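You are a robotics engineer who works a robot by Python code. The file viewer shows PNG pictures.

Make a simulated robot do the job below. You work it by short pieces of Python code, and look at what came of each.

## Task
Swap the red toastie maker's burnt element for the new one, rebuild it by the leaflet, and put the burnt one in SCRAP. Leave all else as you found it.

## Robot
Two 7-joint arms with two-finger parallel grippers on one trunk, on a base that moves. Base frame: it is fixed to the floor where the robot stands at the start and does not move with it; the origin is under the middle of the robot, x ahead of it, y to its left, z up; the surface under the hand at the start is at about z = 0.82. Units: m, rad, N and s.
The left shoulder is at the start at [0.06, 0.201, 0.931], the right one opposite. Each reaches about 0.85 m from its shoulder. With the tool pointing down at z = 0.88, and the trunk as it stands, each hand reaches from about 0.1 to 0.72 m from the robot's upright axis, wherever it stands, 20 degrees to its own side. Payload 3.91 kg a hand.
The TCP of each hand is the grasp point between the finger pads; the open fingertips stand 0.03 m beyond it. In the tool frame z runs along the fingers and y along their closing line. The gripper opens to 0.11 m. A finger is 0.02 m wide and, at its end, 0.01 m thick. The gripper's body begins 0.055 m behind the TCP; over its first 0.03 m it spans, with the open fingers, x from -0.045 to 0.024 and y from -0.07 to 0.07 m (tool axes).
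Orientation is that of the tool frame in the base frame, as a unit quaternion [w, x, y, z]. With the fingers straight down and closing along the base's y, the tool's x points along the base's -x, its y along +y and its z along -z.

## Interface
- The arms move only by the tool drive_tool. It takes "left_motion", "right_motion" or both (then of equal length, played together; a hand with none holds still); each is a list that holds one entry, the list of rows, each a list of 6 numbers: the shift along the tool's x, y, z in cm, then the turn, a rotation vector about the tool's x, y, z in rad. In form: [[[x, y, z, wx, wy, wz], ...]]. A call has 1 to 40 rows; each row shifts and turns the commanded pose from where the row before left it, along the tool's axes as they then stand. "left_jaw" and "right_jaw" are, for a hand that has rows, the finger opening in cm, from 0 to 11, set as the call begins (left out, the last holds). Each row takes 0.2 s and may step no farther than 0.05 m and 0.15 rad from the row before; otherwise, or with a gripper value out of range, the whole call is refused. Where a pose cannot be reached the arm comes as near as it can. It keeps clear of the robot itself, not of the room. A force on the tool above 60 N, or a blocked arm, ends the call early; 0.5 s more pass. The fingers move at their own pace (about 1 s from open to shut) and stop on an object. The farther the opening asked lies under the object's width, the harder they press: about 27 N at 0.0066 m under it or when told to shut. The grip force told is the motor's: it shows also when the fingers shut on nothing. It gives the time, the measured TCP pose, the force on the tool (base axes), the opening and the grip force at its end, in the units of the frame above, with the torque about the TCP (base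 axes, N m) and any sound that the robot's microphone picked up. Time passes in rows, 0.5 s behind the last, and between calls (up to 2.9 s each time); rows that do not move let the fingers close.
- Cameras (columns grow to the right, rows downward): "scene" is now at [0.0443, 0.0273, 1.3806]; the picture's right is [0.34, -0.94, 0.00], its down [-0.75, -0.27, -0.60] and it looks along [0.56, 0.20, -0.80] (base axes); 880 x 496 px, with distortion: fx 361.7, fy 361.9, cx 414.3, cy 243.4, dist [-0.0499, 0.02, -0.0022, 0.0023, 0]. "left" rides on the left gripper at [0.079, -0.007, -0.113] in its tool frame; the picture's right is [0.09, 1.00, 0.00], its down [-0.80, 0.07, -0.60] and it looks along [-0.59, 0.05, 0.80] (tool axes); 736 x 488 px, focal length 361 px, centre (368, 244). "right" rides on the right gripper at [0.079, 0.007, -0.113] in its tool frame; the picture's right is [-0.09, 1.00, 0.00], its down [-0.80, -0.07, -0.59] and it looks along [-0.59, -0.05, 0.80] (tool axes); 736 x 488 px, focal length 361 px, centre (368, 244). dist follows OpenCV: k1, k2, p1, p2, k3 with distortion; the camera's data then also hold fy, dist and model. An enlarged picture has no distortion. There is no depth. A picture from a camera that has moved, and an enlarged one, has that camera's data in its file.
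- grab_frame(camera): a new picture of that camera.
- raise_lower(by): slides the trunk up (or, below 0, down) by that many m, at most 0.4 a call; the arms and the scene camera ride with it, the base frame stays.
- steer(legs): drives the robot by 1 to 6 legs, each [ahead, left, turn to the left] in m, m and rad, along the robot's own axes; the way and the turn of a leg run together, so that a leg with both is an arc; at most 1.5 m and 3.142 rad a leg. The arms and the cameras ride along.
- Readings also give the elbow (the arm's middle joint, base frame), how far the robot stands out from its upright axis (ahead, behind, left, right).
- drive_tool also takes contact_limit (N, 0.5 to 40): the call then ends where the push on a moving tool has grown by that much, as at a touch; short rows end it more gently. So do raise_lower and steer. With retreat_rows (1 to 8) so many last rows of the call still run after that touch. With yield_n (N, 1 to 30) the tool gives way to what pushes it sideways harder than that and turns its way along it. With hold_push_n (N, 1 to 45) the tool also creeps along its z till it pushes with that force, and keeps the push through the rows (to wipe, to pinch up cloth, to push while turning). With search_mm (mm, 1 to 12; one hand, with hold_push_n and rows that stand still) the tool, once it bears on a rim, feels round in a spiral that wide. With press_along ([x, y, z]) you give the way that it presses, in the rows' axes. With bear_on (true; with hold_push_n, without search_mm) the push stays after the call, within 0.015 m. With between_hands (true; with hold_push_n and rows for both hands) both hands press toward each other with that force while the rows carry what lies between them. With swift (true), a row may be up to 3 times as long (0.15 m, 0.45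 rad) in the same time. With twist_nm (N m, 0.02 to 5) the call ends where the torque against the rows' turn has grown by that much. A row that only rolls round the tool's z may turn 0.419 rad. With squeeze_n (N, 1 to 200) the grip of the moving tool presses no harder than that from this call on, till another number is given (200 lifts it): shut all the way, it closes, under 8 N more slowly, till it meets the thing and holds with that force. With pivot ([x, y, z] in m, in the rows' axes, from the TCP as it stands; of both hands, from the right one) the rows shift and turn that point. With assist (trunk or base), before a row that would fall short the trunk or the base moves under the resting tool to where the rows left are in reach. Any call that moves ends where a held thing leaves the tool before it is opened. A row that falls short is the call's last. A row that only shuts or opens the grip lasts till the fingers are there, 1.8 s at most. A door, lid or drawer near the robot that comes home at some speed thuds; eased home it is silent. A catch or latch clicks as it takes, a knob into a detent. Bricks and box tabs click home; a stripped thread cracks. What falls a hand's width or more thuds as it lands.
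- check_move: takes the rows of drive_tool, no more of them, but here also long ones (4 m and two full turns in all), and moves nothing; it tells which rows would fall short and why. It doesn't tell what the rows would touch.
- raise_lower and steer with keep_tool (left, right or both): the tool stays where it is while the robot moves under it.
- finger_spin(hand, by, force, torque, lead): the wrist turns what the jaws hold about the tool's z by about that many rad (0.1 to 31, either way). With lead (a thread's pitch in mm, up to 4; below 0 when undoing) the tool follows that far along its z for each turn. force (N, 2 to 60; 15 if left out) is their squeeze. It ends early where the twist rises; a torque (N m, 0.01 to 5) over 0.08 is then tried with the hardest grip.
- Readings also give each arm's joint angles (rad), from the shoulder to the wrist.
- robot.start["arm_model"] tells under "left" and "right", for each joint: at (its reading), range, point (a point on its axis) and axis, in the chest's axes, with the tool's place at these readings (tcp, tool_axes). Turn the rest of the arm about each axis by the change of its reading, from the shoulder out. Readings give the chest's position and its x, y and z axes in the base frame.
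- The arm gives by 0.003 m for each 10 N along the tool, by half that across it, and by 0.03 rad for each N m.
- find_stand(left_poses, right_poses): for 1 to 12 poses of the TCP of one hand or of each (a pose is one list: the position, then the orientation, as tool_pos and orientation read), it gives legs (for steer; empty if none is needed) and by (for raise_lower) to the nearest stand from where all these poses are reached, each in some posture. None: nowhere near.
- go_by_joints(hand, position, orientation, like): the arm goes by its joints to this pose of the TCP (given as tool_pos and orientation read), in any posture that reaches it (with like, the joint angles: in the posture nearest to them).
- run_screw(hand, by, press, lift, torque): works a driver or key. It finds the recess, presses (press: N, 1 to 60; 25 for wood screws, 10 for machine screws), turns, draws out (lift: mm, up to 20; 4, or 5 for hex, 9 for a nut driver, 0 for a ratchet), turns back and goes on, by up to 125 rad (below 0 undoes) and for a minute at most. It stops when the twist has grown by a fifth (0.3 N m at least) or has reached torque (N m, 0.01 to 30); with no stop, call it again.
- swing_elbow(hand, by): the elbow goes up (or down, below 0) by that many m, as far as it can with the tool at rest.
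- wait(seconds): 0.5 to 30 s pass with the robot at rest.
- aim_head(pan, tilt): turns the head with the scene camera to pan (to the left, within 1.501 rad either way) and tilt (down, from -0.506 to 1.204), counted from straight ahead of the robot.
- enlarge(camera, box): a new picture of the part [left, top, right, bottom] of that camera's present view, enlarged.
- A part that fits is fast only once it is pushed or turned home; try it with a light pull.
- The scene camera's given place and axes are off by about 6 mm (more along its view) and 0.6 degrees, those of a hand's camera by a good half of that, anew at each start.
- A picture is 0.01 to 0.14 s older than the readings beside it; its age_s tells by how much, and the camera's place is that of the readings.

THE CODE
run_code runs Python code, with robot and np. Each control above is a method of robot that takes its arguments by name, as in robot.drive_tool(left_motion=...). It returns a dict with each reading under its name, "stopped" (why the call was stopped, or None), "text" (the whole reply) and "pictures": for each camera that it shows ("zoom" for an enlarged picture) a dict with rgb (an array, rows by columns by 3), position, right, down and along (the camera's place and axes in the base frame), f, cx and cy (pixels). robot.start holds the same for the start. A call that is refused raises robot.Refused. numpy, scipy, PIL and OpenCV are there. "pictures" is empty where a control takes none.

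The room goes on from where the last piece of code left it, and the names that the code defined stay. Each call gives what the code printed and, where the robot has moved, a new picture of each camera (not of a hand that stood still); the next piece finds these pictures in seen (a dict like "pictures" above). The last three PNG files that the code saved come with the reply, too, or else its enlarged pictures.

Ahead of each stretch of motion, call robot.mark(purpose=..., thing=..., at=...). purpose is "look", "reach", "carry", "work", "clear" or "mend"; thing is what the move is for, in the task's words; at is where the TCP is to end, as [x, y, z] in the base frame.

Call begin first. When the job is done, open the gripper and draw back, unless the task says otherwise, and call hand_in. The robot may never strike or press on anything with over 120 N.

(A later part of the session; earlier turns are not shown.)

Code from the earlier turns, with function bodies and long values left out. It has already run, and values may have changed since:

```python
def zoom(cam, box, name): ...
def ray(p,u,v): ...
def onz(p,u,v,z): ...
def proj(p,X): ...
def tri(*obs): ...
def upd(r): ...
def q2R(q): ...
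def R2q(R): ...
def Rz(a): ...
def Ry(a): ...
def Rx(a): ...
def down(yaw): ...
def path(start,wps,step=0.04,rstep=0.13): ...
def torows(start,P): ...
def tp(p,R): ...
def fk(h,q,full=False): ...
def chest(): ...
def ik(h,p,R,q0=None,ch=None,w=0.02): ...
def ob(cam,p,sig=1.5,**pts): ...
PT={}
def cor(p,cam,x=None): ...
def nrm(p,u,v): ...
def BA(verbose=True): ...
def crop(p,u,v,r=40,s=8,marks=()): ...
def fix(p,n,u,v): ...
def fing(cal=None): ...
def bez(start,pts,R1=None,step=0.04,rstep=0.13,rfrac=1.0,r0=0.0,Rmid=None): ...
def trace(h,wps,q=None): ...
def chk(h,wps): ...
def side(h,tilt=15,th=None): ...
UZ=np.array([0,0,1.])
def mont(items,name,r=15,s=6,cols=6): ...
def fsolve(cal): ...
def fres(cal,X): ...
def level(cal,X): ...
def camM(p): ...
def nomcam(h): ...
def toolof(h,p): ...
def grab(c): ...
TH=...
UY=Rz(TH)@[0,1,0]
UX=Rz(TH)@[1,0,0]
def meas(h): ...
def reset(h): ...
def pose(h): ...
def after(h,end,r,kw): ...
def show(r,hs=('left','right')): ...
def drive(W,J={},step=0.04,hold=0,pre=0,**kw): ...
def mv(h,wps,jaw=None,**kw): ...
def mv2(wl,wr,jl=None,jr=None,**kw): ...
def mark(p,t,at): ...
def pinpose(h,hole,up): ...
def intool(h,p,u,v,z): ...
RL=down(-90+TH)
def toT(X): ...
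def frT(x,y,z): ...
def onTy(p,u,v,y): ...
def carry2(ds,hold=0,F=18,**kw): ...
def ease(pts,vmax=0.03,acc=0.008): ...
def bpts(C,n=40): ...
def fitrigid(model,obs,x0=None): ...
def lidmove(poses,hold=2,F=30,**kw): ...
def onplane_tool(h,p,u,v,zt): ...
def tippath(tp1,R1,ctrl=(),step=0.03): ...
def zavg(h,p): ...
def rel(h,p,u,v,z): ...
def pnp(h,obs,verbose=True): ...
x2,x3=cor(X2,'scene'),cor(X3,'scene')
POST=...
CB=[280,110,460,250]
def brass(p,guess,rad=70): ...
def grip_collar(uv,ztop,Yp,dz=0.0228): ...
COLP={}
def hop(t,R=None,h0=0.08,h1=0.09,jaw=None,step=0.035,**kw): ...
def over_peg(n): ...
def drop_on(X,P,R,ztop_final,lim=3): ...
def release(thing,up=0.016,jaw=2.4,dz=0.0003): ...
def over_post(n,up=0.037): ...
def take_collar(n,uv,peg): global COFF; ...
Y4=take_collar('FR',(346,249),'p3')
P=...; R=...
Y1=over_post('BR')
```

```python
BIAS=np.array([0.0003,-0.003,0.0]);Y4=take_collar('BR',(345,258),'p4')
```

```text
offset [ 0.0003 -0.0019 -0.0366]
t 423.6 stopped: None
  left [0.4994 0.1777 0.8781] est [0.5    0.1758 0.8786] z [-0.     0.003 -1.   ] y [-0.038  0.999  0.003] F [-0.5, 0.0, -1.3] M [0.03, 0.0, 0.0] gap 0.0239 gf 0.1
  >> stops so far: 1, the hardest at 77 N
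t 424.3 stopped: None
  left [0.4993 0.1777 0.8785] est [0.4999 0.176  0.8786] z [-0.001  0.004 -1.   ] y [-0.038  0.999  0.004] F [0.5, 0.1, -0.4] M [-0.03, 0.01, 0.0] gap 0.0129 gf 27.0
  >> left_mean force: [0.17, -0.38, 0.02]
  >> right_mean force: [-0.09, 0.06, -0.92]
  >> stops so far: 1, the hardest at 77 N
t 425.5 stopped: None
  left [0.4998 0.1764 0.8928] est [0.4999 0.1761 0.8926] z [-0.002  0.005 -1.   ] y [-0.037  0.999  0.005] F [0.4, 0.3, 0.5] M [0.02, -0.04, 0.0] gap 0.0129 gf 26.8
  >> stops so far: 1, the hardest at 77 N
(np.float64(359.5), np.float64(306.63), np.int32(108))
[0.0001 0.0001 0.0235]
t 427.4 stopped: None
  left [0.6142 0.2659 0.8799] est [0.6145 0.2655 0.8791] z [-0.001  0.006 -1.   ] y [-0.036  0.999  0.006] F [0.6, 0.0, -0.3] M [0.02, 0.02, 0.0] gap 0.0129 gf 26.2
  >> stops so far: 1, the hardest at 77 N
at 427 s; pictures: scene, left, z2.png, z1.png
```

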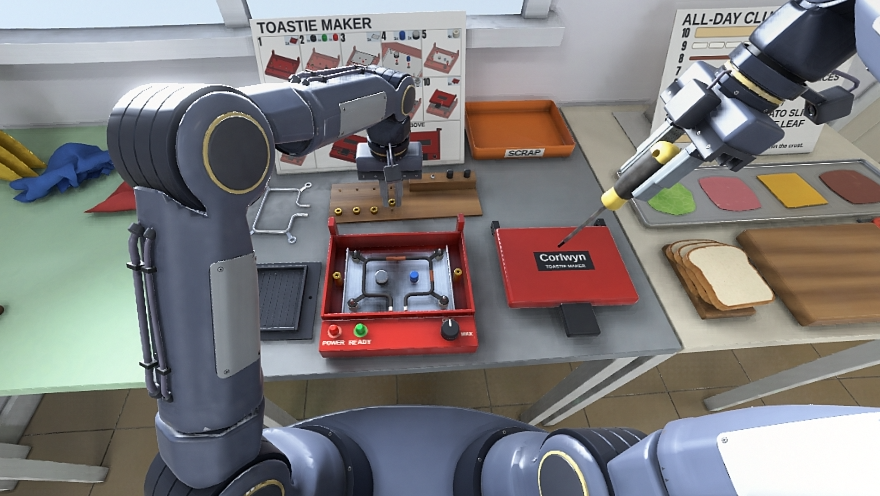

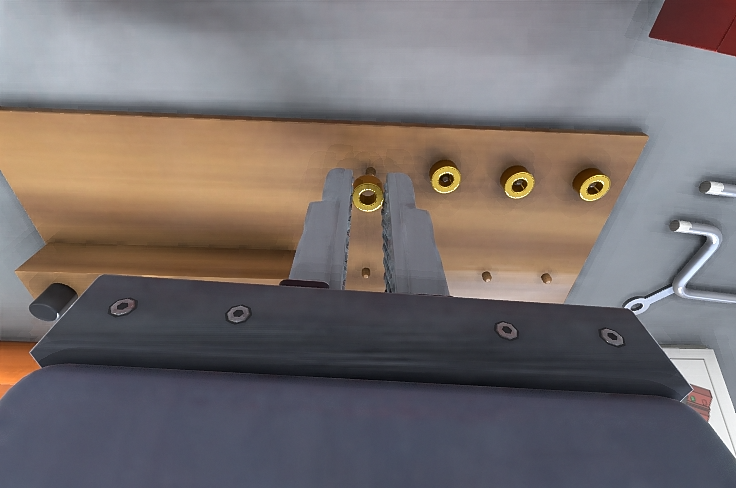

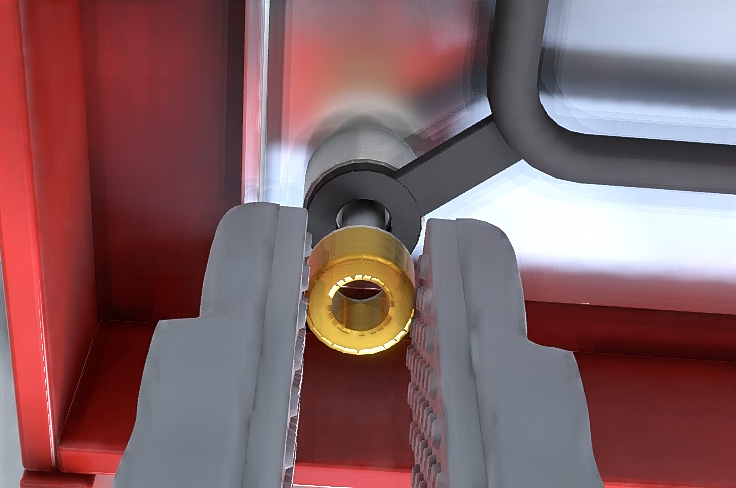

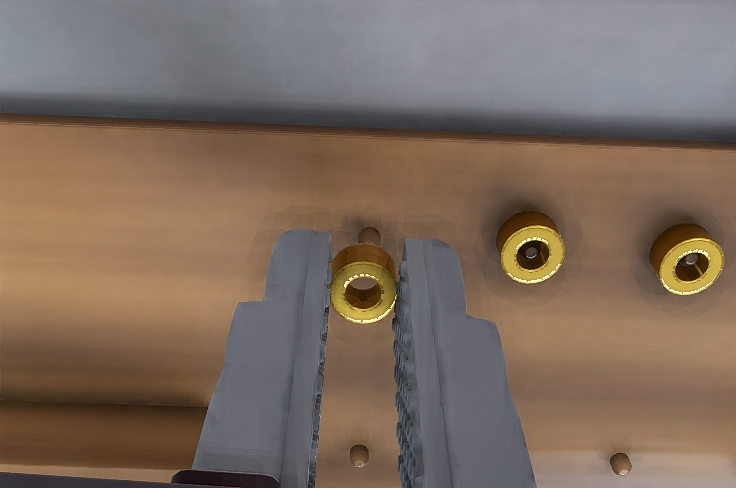

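```python
P,R=pnp('left',[(Y4,PT['p2'],691,260),(Y4,PT['p3'],532,251),(Y4,PT['p4'],368,244),(Y4,PT['p8'],358,461),(Y4,PT['p6'],624,470)])
r=drop_on(PT['p4'],P,R,0.8365);Y5=zoom("left",CB,'z1.png');COLP['p4']=pose('left')
assert pose('left')[0][2]<0.8625
release('brass collar');Y6=zoom("left",CB,'z3.png')
RE=Rz(TH)@Rx(-14)@down(-90);print(RE)
for tgt in([0.66,0.035,0.853],[0.66,0.025,0.853]):print(ik('left',tgt,RE,[-.6,1.1,0,.8,-.3,1.3,-.8]))
```

```text
pnp res [ 0.16 -0.49  0.02  0.07  0.57 -0.   -0.07  0.09 -0.73  0.24] dx [-0.5  1.1 -0.8 -0.4 -0.5 -3.1] true-est [-0.7  1.3  0.3]
offset [ 0.0004  0.0016 -0.0233]
t 429.0 stopped: None
  left [0.6157 0.2683 0.8599] est [0.615  0.2672 0.86  ] z [-0.     0.004 -1.   ] y [-0.037  0.999  0.004] F [0.0, 0.8, 1.2] M [0.02, -0.03, 0.01] gap 0.0129 gf 26.7
  >> stops so far: 1, the hardest at 77 N
t 431.0 stopped: None
  left [0.6143 0.2678 0.8763] est [0.6149 0.2673 0.876 ] z [-0.002 -0.004 -1.   ] y [-0.037  0.999 -0.004] F [-0.4, -0.5, -0.1] M [-0.02, -0.01, -0.04] gap 0.0237 gf 0.1
  >> stops so far: 1, the hardest at 77 N
[[-0.0378  0.9992  0.0094]
 [ 0.9696  0.039  -0.2417]
 [-0.2419 -0.     -0.9703]]
(array([-0.5788,  1.3291,  0.106 ,  0.5181, -0.1995,  1.3513, -0.876 ]), 0.0, 0.0)
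(array([-0.5944,  1.3677,  0.1061,  0.4483, -0.1986,  1.3827, -0.8706]), 0.0, 0.0)
at 431 s; pictures: scene, left, z1.png, z3.png
```

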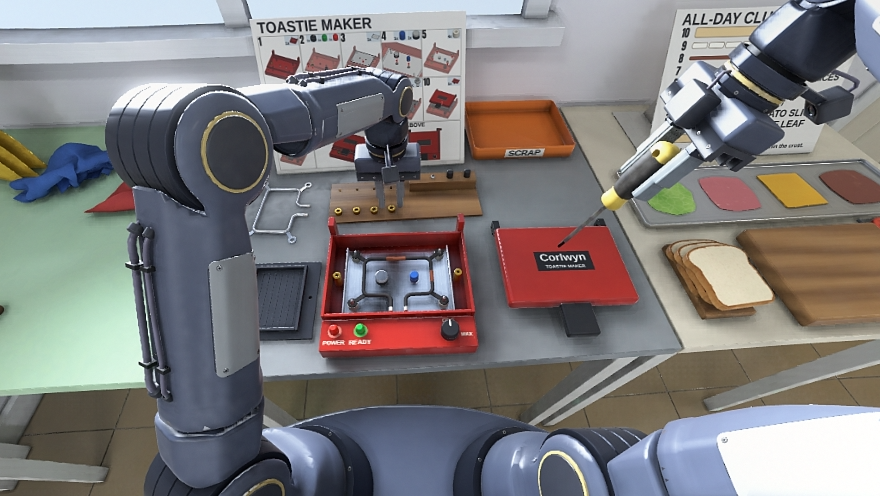

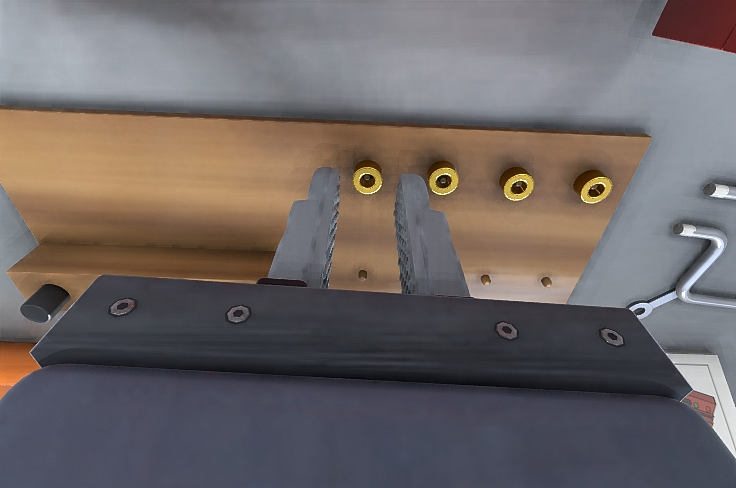

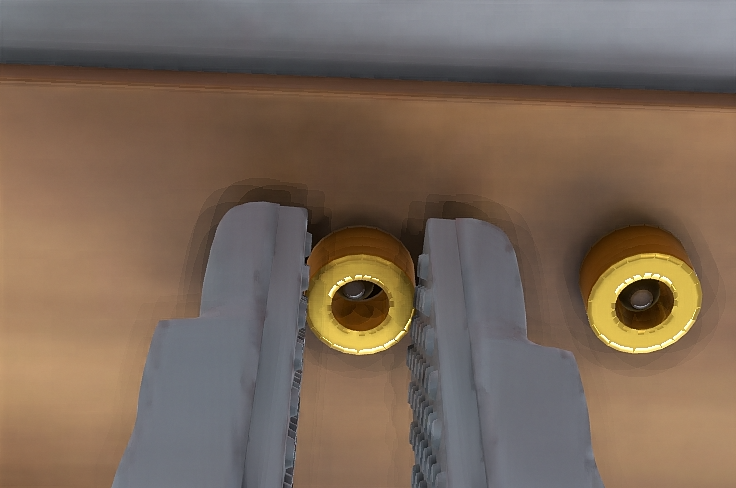

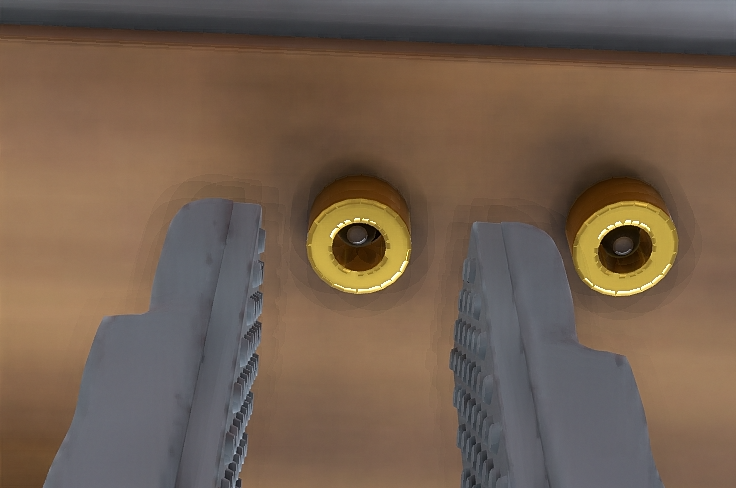

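```python
gE=frT(-0.0899,0.035,0.8465)-RE[:,2]*0.0268
mark('reach','burnt element',gE)
hop(gE+UZ*0.028-UY*0.001,RE,h0=0.09,h1=0.08,jaw=9.0)
Z1=zoom("left",[150,60,590,290],'z1.png')
```

```text
t 434.4 stopped: None
  left [0.4484 0.2904 0.9004] est [0.4485 0.2919 0.9005] z [ 0.01  -0.242 -0.97 ] y [0.999 0.038 0.001] F [-0.1, 0.7, 0.3] M [0.0, -0.04, 0.01] gap 0.0903 gf 0.0
  >> stops so far: 1, the hardest at 77 N
at 434 s; pictures: scene, left, z1.png
```

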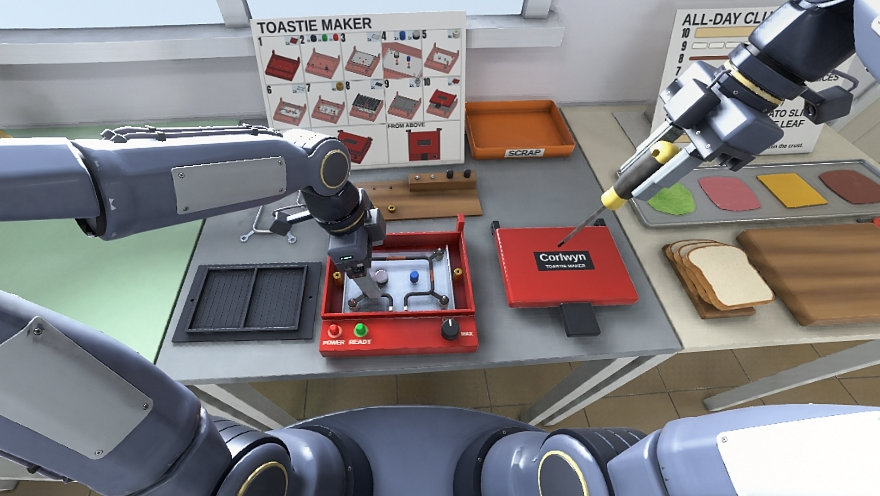

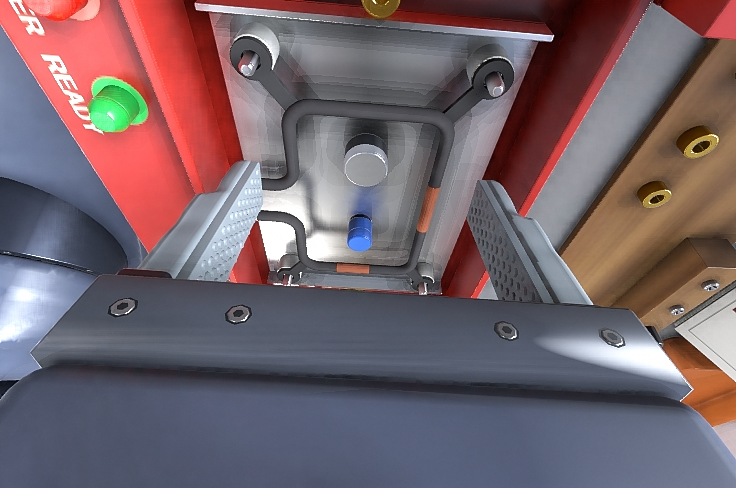

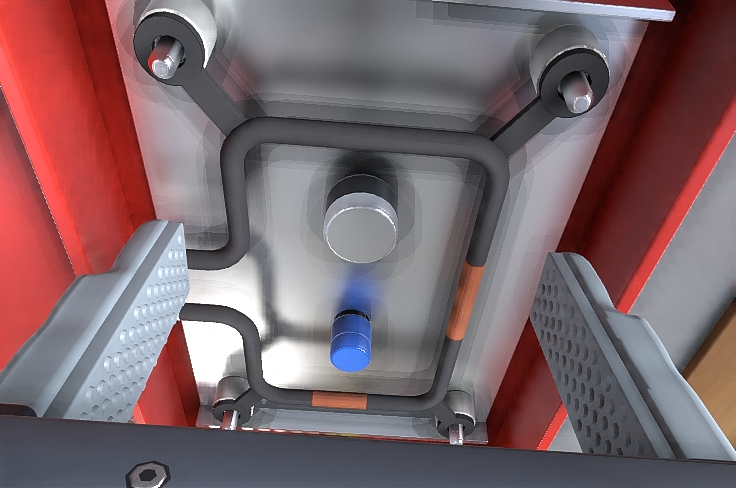

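```python
PTOP={n:POST[n]-UZ*0.0007 for n in POST}
P,R=pnp('left',[(Z1,PTOP['FL'],160,69),(Z1,PTOP['BL'],583,104),(Z1,PTOP['FR'],227,431),(Z1,PTOP['BR'],456,441)])
def truecam(h,p,P,R):
    P0,R0=toolof(h,p);q=cor(p,h);dR=R@R0.T;q['position']=P+dR@(q['position']-P0)
    for k in('right','down','along'):q[k]=dR@q[k]
    return q
z1=truecam('left',Z1,P,R)
for uv in((234,180),(237,230),(490,200),(476,260),(360,134),(340,400),(167,52),(576,88)):print(uv,toT(onz(z1,*uv,.8465)))
d=gE-P;print(d)
```

```text
pnp res [ 0.13 -0.27 -0.2   0.    0.08 -0.33 -0.01  1.03] dx [-0.4  2.5 -0.6 -2.8 -5.7 -2.7] true-est [-0.   0.3 -0.7]
(234, 180) [-0.1269  0.0411  0.8465]
(237, 230) [-0.1275  0.0237  0.8465]
(490, 200) [-0.0555  0.041   0.8465]
(476, 260) [-0.0545  0.0188  0.8465]
(360, 134) [-0.0933  0.0578  0.8465]
(340, 400) [-0.093  -0.0604  0.8465]
(167, 52) [-0.1393  0.0745  0.8465]
(576, 88) [-0.0426  0.0743  0.8465]
[-0.      0.0009 -0.0273]
at 434 s; pictures: none, as the robot has not moved
```

```python
p,R=pose('left');t=p+d-UX*0.0008
r=mv('left',[(t+UZ*0.010,R,0.012),(t,R,0.005)],contact_limit=4)
assert not r['stopped']
r=mv('left',[],jaw=0,hold=1);ELG=pose('left');Z2=zoom("left",[150,60,590,290],'z1.png')
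mark('carry','burnt element',[0.66,0.03,0.853])
r=mv('left',[(t+UZ*0.012,R,0.003),(t+UZ*0.03,R,0.005)],contact_limit=8,hold=2)
Z3=zoom("left",[150,60,590,290],'z2.png')
```

```text
t 435.9 stopped: None
  left [0.4481 0.2922 0.872 ] est [0.4477 0.2927 0.8731] z [ 0.011 -0.241 -0.971] y [0.999 0.04  0.002] F [0.0, -0.8, 1.2] M [0.0, -0.03, 0.0] gap 0.0903 gf 0.1
  >> stops so far: 1, the hardest at 77 N
t 437.2 stopped: None
  left [0.4479 0.2907 0.873 ] est [0.4477 0.2927 0.8731] z [ 0.009 -0.242 -0.97 ] y [0.999 0.038 0.   ] F [-0.1, 0.9, 3.0] M [-0.03, 0.15, -0.04] gap 0.0768 gf 27.2
  >> left_mean force: [0.09, -0.08, 1.08]
  >> right_mean force: [0.27, 0.07, -0.84]
  >> stops so far: 1, the hardest at 77 N
t 439.6 stopped: None
  left [0.4481 0.2927 0.9029] est [0.4477 0.2928 0.9032] z [ 0.014 -0.239 -0.971] y [0.999 0.037 0.005] F [0.7, -0.7, -0.3] M [0.03, -0.03, -0.01] gap 0.0768 gf 27.0
  >> left_mean force: [-0.14, -0.12, -0.65]
  >> right_mean force: [0.14, 0.14, -0.78]
  >> stops so far: 1, the hardest at 77 N
at 440 s; pictures: scene, left, z1.png, z2.png
```

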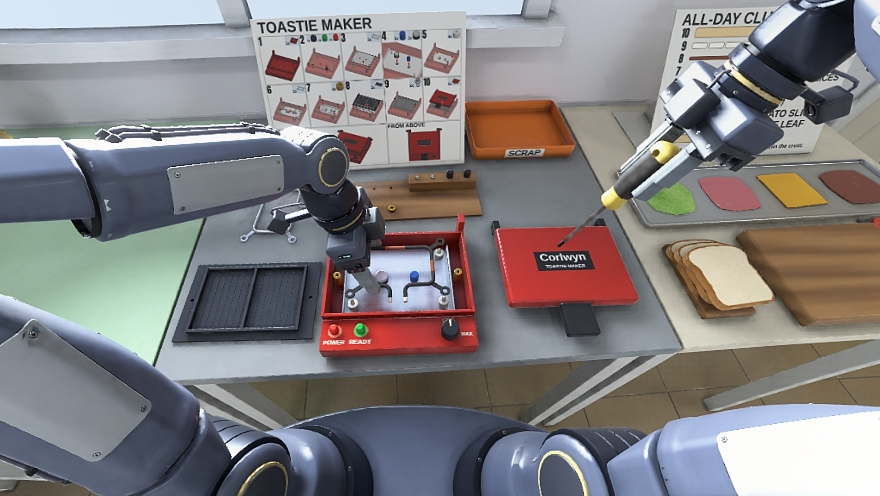

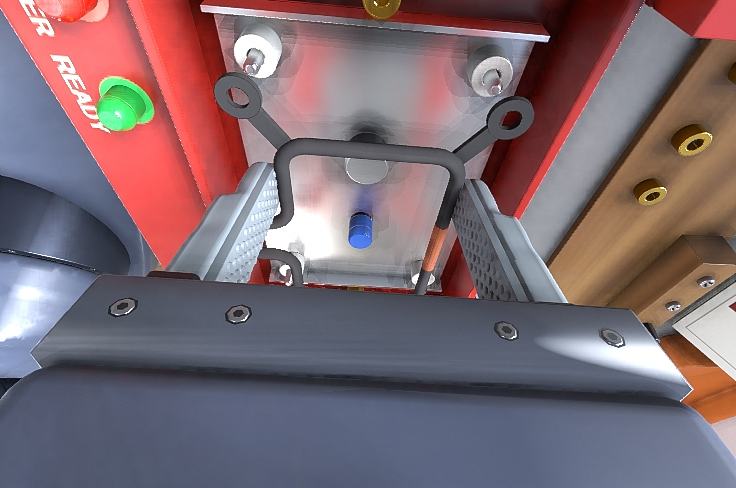

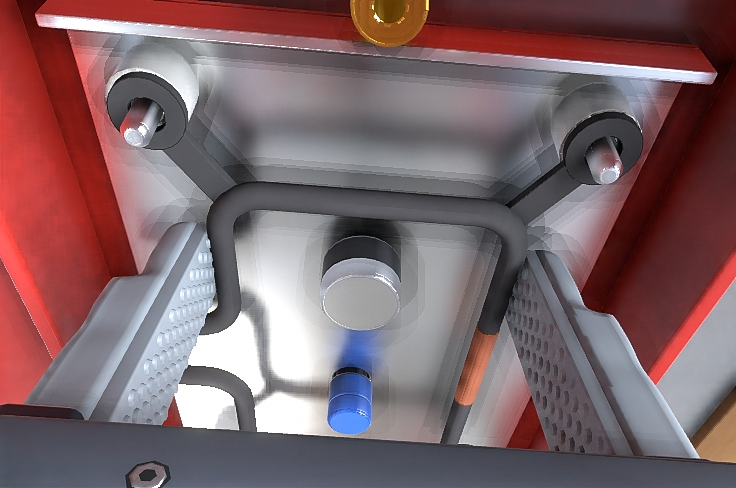

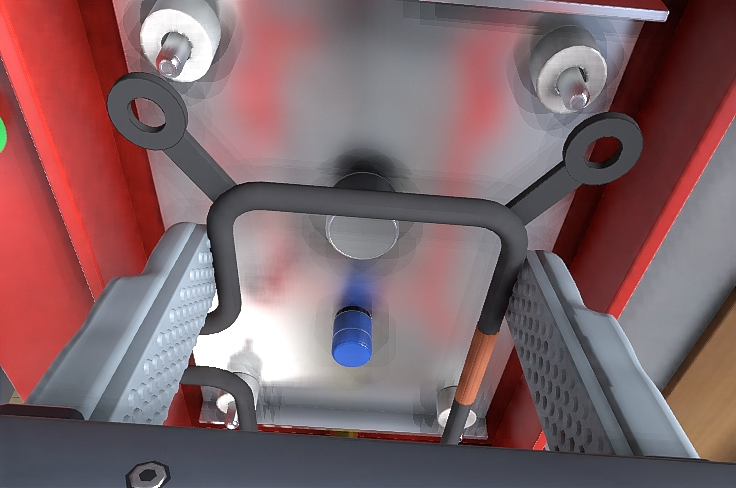

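```python
p,R=pose('left');t=np.array([0.665,0.028,0.868])
w=bez((p,R),[p+UZ*0.11,[0.665,0.2,1.0],[0.665,0.028,0.97],t],R,step=0.035);chk('left',w)
for q,_,_ in w:print(q.round(3),end=' ')
r=mv('left',w)
r=mv('left',[(t-UZ*0.016,R,0.004)],contact_limit=3)
Z4=zoom("scene",[460,150,640,260],'z1.png')
```

```text
left 13 every row is in reach
[0.456 0.289 0.936] [0.478 0.277 0.959] [0.505 0.26  0.973] [0.531 0.24  0.981] [0.557 0.217 0.984] [0.582 0.193 0.984] [0.604 0.167 0.98 ] [0.623 0.139 0.973] [0.64  0.111 0.963] [0.652 0.082 0.949] [0.661 0.056 0.929] [0.664 0.036 0.901] [0.665 0.028 0.868] t 442.7 stopped: None
  left [0.6647 0.0296 0.867 ] est [0.665  0.0282 0.8679] z [ 0.013 -0.239 -0.971] y [0.999 0.038 0.004] F [0.5, 0.7, -1.1] M [0.01, 0.03, 0.02] gap 0.0768 gf 26.7
  >> stops so far: 1, the hardest at 77 N
t 444.6 stopped: None
  left [0.6646 0.0275 0.8531] est [0.665  0.0279 0.8521] z [ 0.012 -0.239 -0.971] y [0.999 0.037 0.003] F [-0.3, 0.6, -0.5] M [0.03, 0.03, 0.0] gap 0.0768 gf 26.9
  >> stops so far: 1, the hardest at 77 N
at 445 s; pictures: scene, left, z1.png
```

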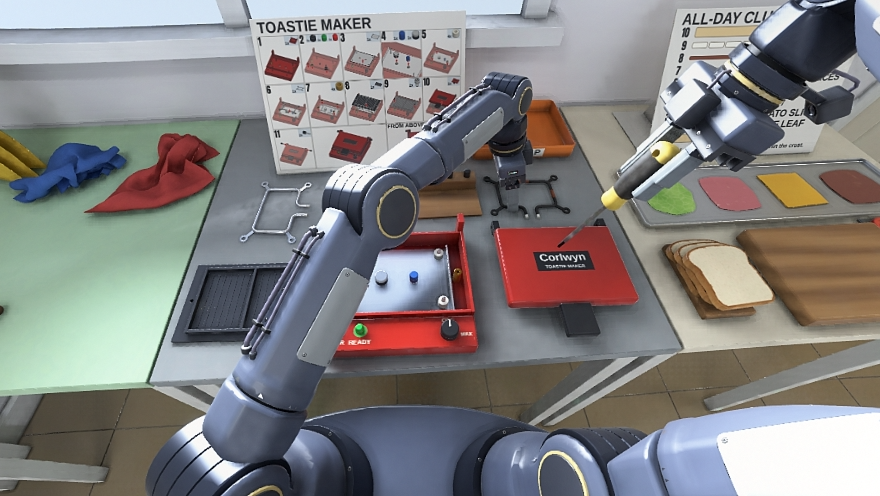

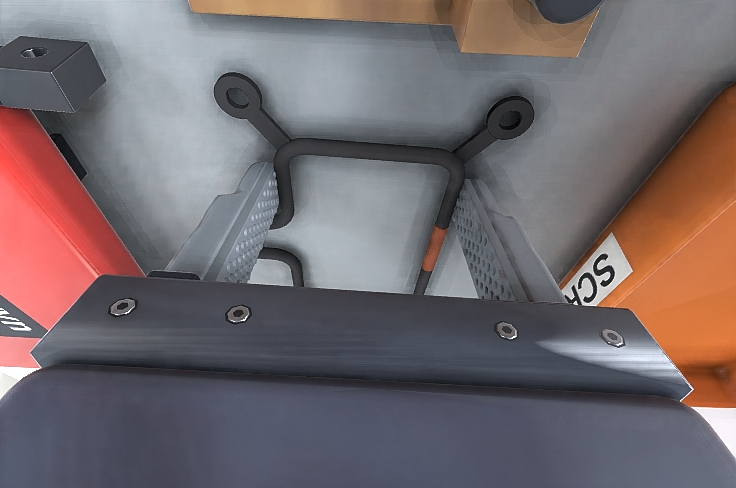

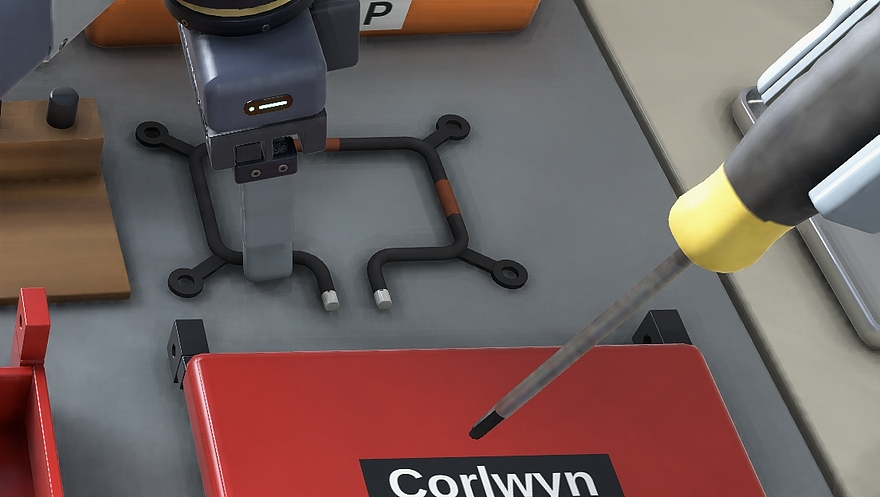

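```python
p,R=pose('left');mark('clear','burnt element',p+UZ*0.02)
r=mv('left',[(p-UZ*0.0005,R),(None,None),(None,None),(p+UZ*0.02,R,0.02)],jaw=9.0)
BU=zoom("left",[150,60,590,290],'z2.png')
EC=(PT['e1']+PT['e2']+PT['e3']+PT['e4'])/4;v=PT['e1']+PT['e2']-PT['e3']-PT['e4'];THE=np.degrees(np.arctan2(v[1],v[0]))+90;print(EC,THE)
RN=down(THE-90);gN=EC+Rz(THE)@[0,0.034,0];gN[2]=0.851
mark('reach','new element',gN)
p,R=pose('left');t=gN+UZ*0.028-UY*0.001
w=bez((p,R),[p+[0,0.02,0.14],[0.6,0.3,1.02],t+UZ*0.1,t],RN,step=0.04,r0=0.1,rfrac=0.9)
r=mv('left',w)
Z5=zoom("left",[150,30,590,290],'z1.png')
```

```text
t 446.5 stopped: None
  left [0.6655 0.0281 0.8728] est [0.665  0.028  0.8722] z [ 0.011 -0.245 -0.969] y [0.999 0.037 0.002] F [0.1, 0.3, 0.2] M [0.0, 0.0, -0.02] gap 0.0904 gf 0.0
  >> stops so far: 1, the hardest at 77 N
[0.6178 0.5041 0.825 ] 88.35508639078353
t 450.7 stopped: None
  left [0.5834 0.502  0.8782] est [0.5838 0.5038 0.8789] z [-0.001 -0.001 -1.   ] y [ 0.026  1.    -0.001] F [-0.1, 0.9, -0.5] M [0.0, -0.03, 0.05] gap 0.0904 gf 0.0
  >> stops so far: 1, the hardest at 77 N
at 451 s; pictures: scene, left, z2.png, z1.png
```

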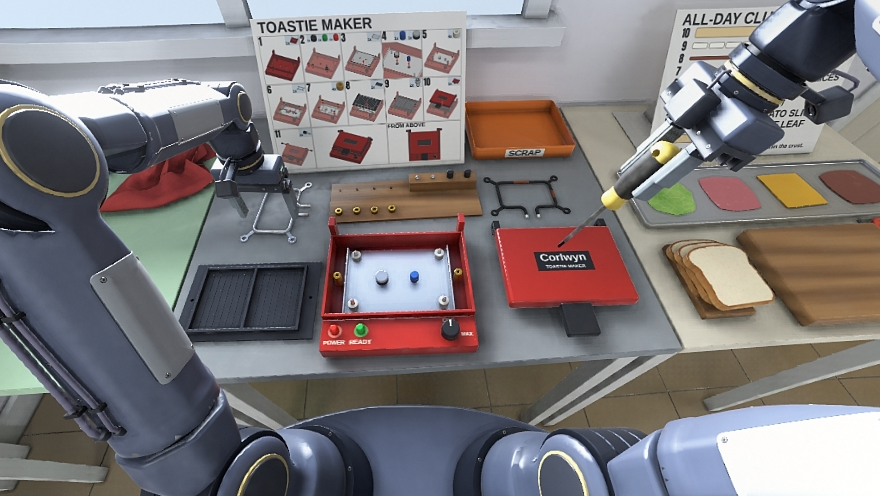

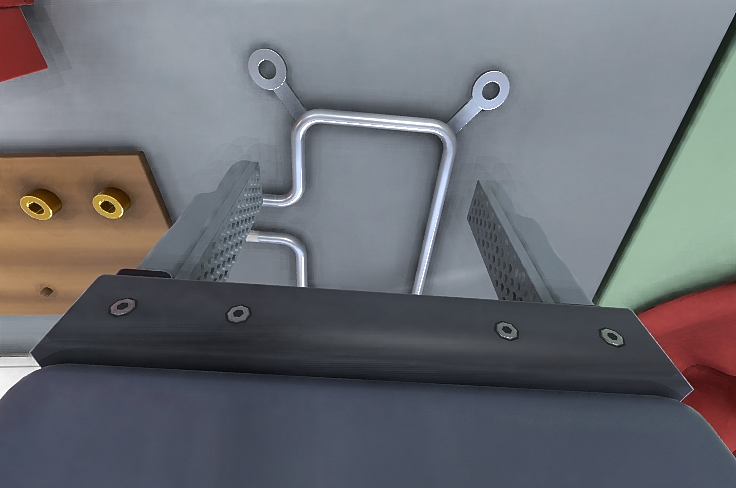

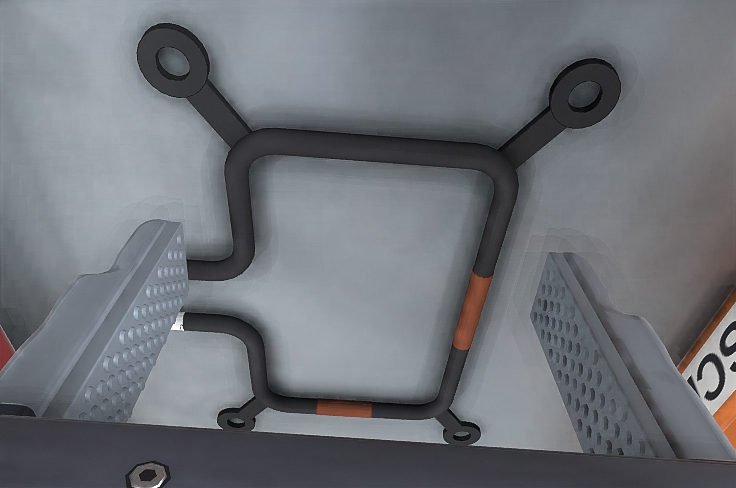

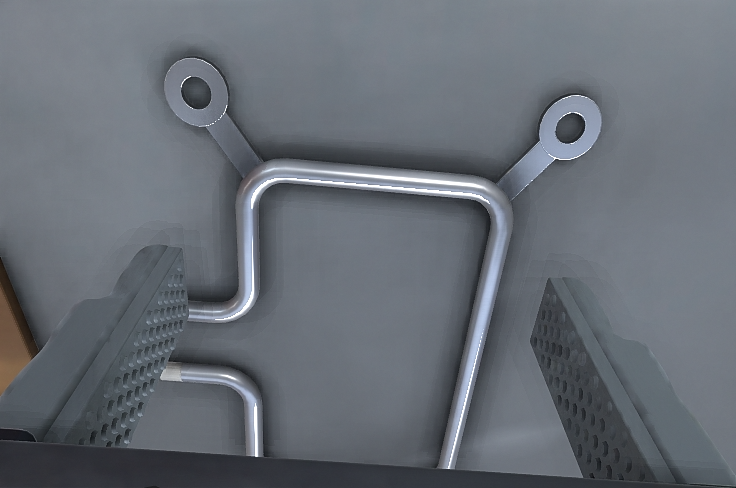

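```python
def eyes_tool(p,uvA,uvB,L=0.096,R=None):
    """two eyes at one world height, L apart: their offsets from the TCP (base axes)"""
    P,_=toolof('left',p);q=cor(p,'left');o,a=ray(q,*uvA);_,b=ray(q,*uvB)
    a=a/-a[2];b=b/-b[2];h=L/np.linalg.norm(a-b);return o+a*h-P,o+b*h-P
A,B=eyes_tool(Z5,(196,92),(570,127));print(A,B,pose('left')[0]+A,np.degrees(np.arctan2(*(B-A)[[1,0]])))
P0,R0=toolof('left',Z5);q=cor(Z5,'left')
for uv in((247,230),(248,285),(495,250),(450,440),(380,178),(254,440)):print(uv,R0.T@(onz(q,*uv,P0[2]+A[2]-0.001)-P0))
print(R0.T@A,R0.T@B)
```

```text
[-0.0419 -0.0451 -0.0542] [-0.0394  0.0509 -0.0542] [0.5419 0.4587 0.8247] 88.48317561684215
(247, 230) [ 0.0048 -0.0346  0.0553]
(248, 285) [-0.0129 -0.0349  0.0552]
(495, 250) [0.0049 0.038  0.0552]
(450, 440) [-0.0702  0.0374  0.0551]
(380, 178) [0.023  0.0022 0.0553]
(254, 440) [-0.0766 -0.0346  0.0552]
[ 0.0407 -0.0461  0.0543] [0.0406 0.0499 0.0542]
at 451 s; pictures: none, as the robot has not moved
```

```python
p,R=pose('left');t=p+R@[0,0.0019,0]-UZ*0.0283
r=mv('left',[(t+UZ*0.008,R,0.012),(t,R,0.003)],contact_limit=2.5)
if r['stopped']:
    p,_=pose('left');r=mv('left',[(p+UZ*0.0004,R)],jaw=0,hold=4)
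else: r=mv('left',[],jaw=0,hold=1)
Z6=zoom("left",[150,30,590,290],'z1.png');NEG=pose('left')
p,R=pose('left');mark('carry','new element',frT(-0.0911,0.0344,0.874))
r=mv('left',[(p+UZ*0.015,R,0.005)],hold=2)
Z7=zoom("left",[150,30,590,290],'z2.png')
```

```text
t 452.4 stopped: None
  left [0.5846 0.5056 0.8503] est [0.5839 0.5057 0.8506] z [ 0.002 -0.002 -1.   ] y [ 0.025  1.    -0.002] F [1.0, 0.1, 1.3] M [0.07, 0.02, 0.0] gap 0.0903 gf 0.0
  >> stops so far: 1, the hardest at 77 N
t 453.6 stopped: None
  left [0.5845 0.5052 0.8502] est [0.584  0.5056 0.8505] z [ 0.001 -0.001 -1.   ] y [ 0.027  1.    -0.001] F [0.2, 0.9, 1.8] M [0.0, 0.0, 0.0] gap 0.077 gf 26.6
  >> left_mean force: [0.14, 0.13, 2.08]
  >> right_mean force: [-0.34, -0.41, -0.83]
  >> stops so far: 1, the hardest at 77 N
t 454.7 stopped: None
  left [0.5849 0.5057 0.8645] est [0.5841 0.5056 0.8654] z [-0.002  0.    -1.   ] y [0.026 1.    0.   ] F [-0.6, 0.1, 0.1] M [0.04, 0.06, -0.03] gap 0.077 gf 27.2
  >> left_mean force: [0.06, -0.17, -0.88]
  >> right_mean force: [-0.31, -0.1, -1.03]
  >> stops so far: 1, the hardest at 77 N
at 455 s; pictures: scene, left, z1.png, z2.png
```

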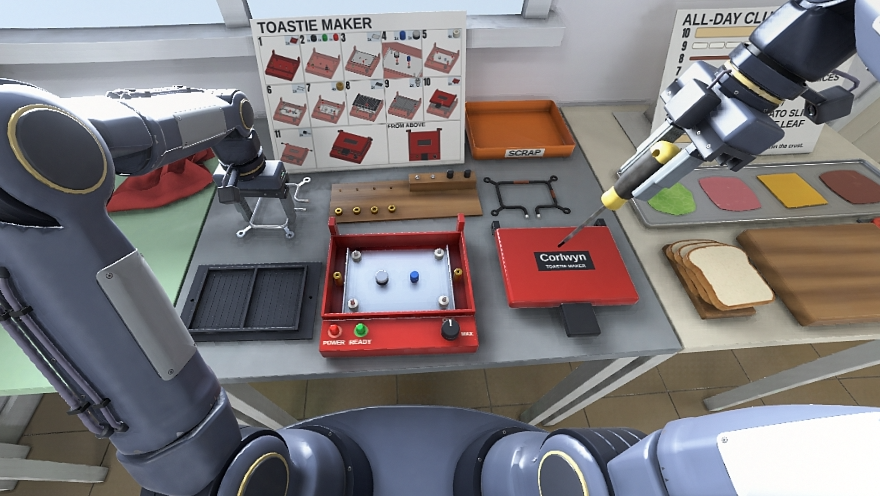

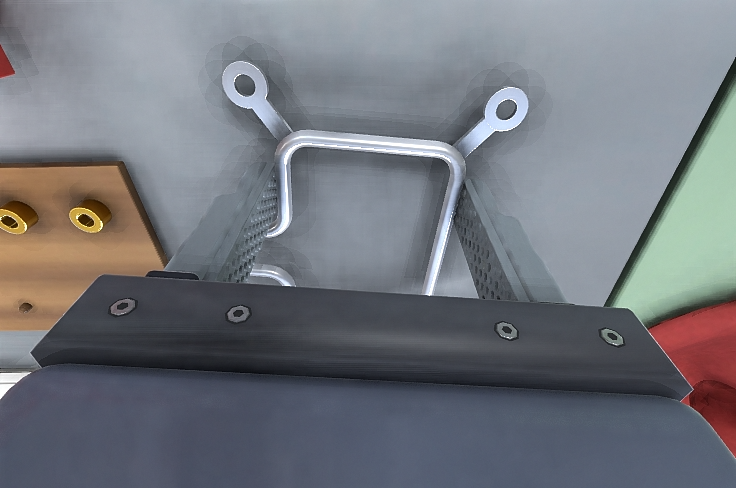

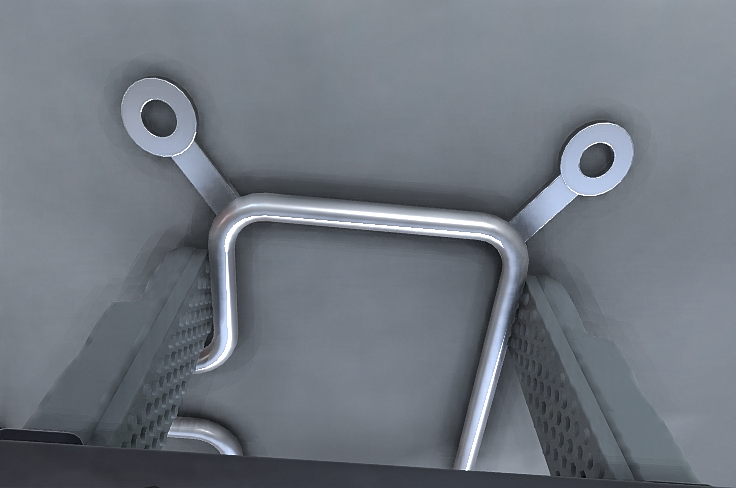

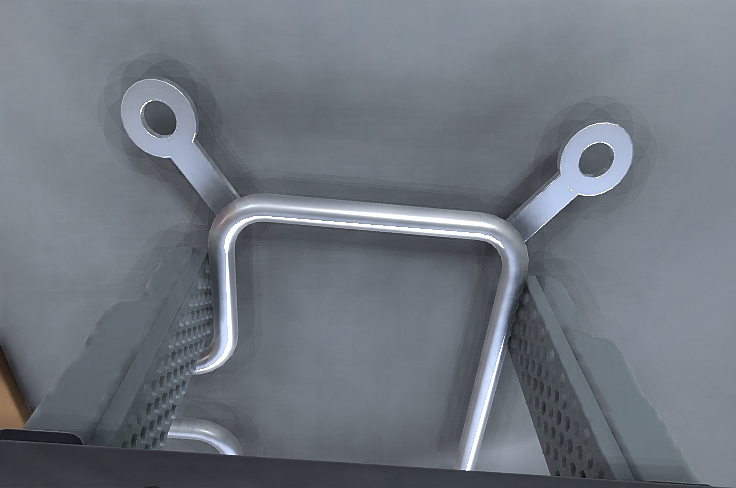

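```python
A,B=eyes_tool(Z7,(158,118),(597,160));P0,R0=toolof('left',Z7);EA,EB=R0.T@A,R0.T@B;print(EA,EB)
em=(EA+EB)/2;ang=np.degrees(np.arctan2(-(EB-EA)[0],(EB-EA)[1]));print(ang)
tgt=(POST['FL']+POST['BL'])/2;tgt[2]=0.864
t=tgt-RL@em-UY*0.001
p,R=pose('left')
w=bez((p,R),[p+UZ*0.13,[0.47,0.38,1.0],t+UZ*0.09,t+UZ*0.012],RL,step=0.035,r0=0.1,rfrac=0.85)+[(t,RL,0.012)]
r=mv('left',w)
Z8=zoom("left",[150,30,590,290],'z1.png');Z9=zoom("scene",[398,232,470,313],'z2.png')
```

```text
[ 0.0409 -0.0477  0.0259] [0.0403 0.0483 0.0259]
0.30547912584052467
t 458.6 stopped: None
  left [0.4466 0.2847 0.8895] est [0.4474 0.2847 0.8898] z [-0.003 -0.002 -1.   ] y [ 0.999  0.044 -0.003] F [1.0, -0.1, -0.6] M [0.0, 0.01, 0.01] gap 0.0769 gf 26.9
  >> stops so far: 1, the hardest at 77 N
at 459 s; pictures: scene, left, z1.png, z2.png
```

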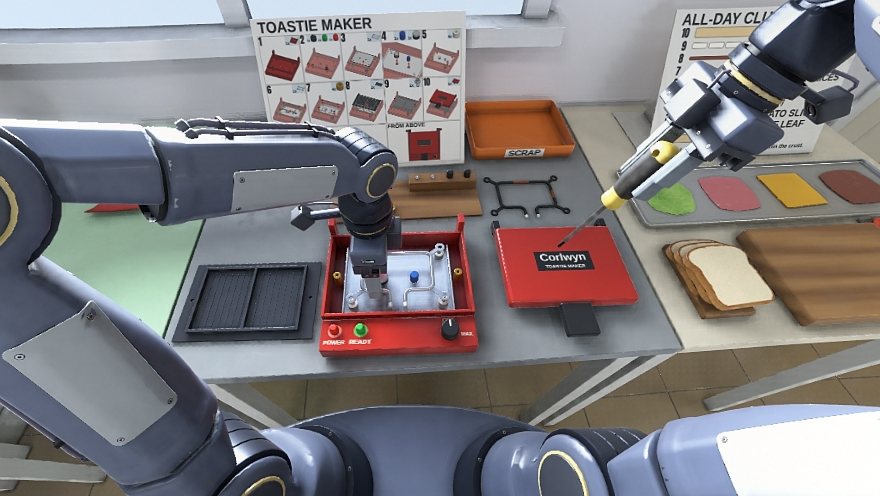

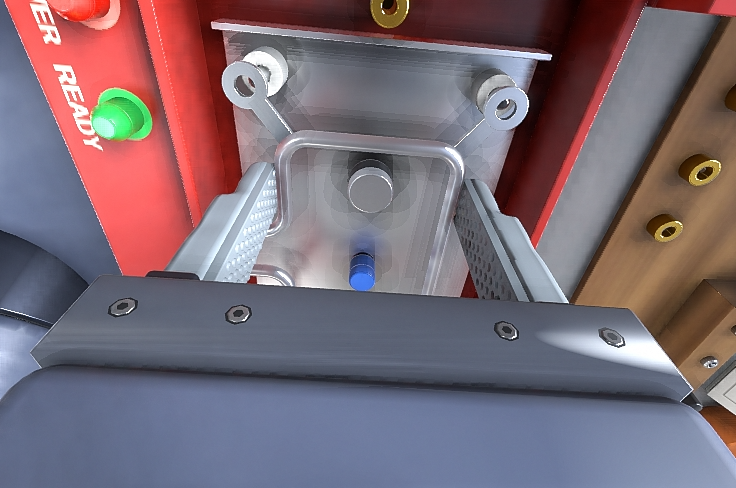

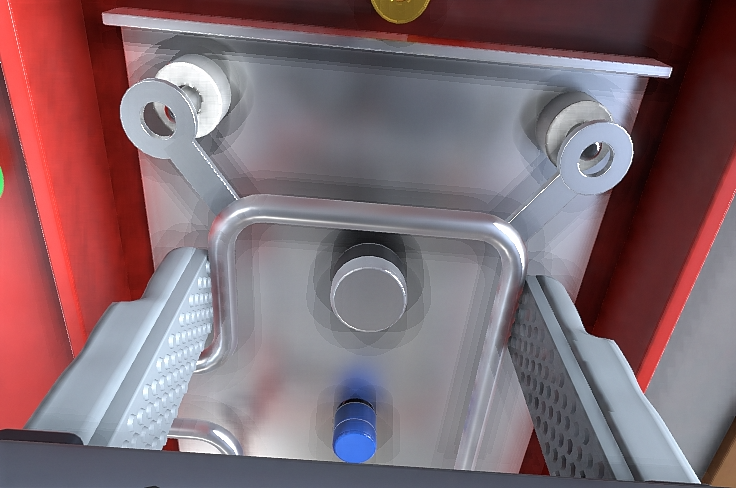

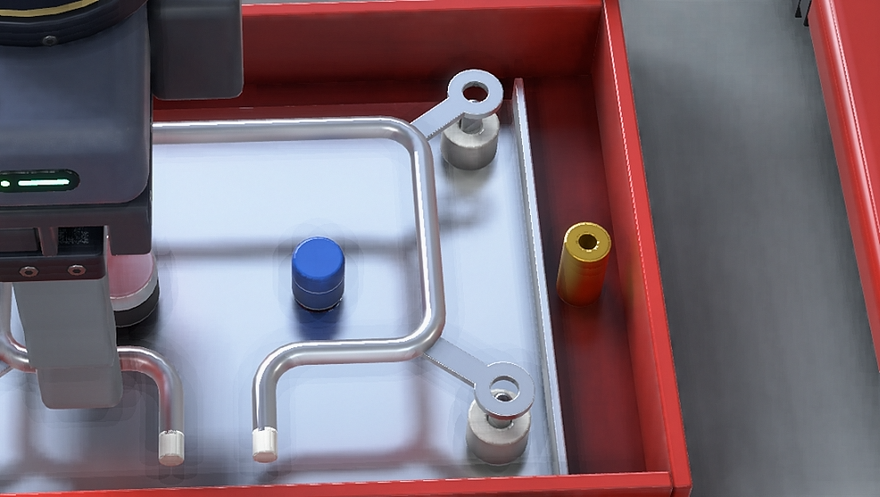

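```python
TH_,e=tri((z1,361,233),(x2,559,233));print('thermo',toT(TH_),e)
BLU,e=tri((z1,350,357),(x3,310,238));print('blue',toT(BLU),e)
BOSSL=frT(-0.0907,0.1025,0.8555);BOSSR=frT(-0.0905,-0.1027,0.8555)
Z8b=zoom("left",[340,0,440,60],'z1.png');bb=brass(Z8b,(368,80),150);print(bb)
sl_=seen['left']
LIPB=frT(-0.0262,0.0903,0.8448);LIPF=frT(-0.155,0.0903,0.8448)
P,R=pnp('left',[(Z8,TH_,368,298),(Z8,BLU,354,444),(sl_,BOSSL,390,8)])
z8=truecam('left',Z8,P,R)
print('lip ends',toT(onz(z8,103,17,.8448)),toT(onz(z8,671,71,.8448)))
for n,E in(('FL',EA),('BL',EB)):print(n,toT(P+R@E),toT(POST[n]))
z9=cor(Z9,'scene');off=toT(BOSSR)-toT(onz(z9,587,241,.8555));print('scene off',off)
for n,uv in(('BR',(475,92)),('FR',(504,389))):print(n,toT(onz(z9,*uv,.864))+off,toT(onz(z9,*uv,.862))+off,toT(POST[n]))
for n,E in(('FR',EA),('BR',EB)):print('rigid',n,toT(P+R@(E+0.15*np.array([-np.cos(np.radians(ang)),-np.sin(np.radians(ang)),0]))))
```

```text
thermo [-0.0905  0.0276  0.8489] [0.0004, 0.0004]
blue [-0.0905 -0.0281  0.8503] [0.0003, 0.0003]
(np.float64(366.5), np.float64(78.08500000000001), np.int32(286))
pnp res [ 0.14 -0.08 -0.17  0.17  0.   -0.09] dx [-0.7  2.5  2.5 -0.5  0.1 -0.8] true-est [-0.9  1.8  1.6]
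lip ends [-0.1564  0.0907  0.8448] [-0.0253  0.0916  0.8448]
FL [-0.1401  0.0756  0.8656] [-0.1388  0.0747  0.8555]
BL [-0.0441  0.0755  0.8654] [-0.043   0.0747  0.8555]
scene off [-0.0001  0.0003  0.    ]
BR [-0.0446 -0.0746  0.864 ] [-0.0432 -0.0748  0.862 ] [-0.043  -0.0751  0.8555]
FR [-0.1403 -0.0747  0.864 ] [-0.1393 -0.075   0.862 ] [-0.1388 -0.0751  0.8555]
rigid FR [-0.1403 -0.0744  0.8659]
rigid BR [-0.0443 -0.0745  0.8657]
at 459 s; pictures: z1.png
```

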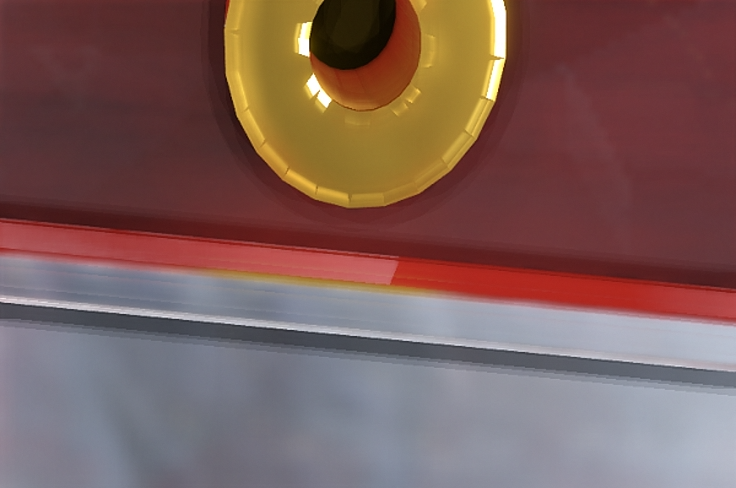

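```python
p,R=pose('left');t=p+UX*0.0014-UY*0.0007
r=mv('left',[(t-UZ*0.004,R,0.004),(t-UZ*0.0185,R,0.003)],contact_limit=3)
print('went down',p[2]-pose('left')[0][2])
Z10=zoom("left",[150,30,590,290],'z1.png');Z11=zoom("scene",[398,232,470,313],'z2.png')
```

```text
t 460.0 stopped: stopped in row 5 (left hand): the force on the tool changed by as much as was asked; the commanded pose now lies on the row's line, as far along as the tool got
  left [0.4485 0.2833 0.8842] est [0.4485 0.2833 0.8842] z [-0.003 -0.002 -1.   ] y [ 0.999  0.044 -0.003] F [0.5, -0.4, -0.4] M [0.03, 0.0, 0.04] gap 0.0769 gf 26.7
  >> stops so far: 1, the hardest at 77 N
  >> stopped in row 5 (left hand): the force on the tool changed by as much as was asked; the commanded pose now lies on the row's line, as far along as the tool got
went down 0.005670587220044099
at 460 s; pictures: scene, left, z1.png, z2.png
```

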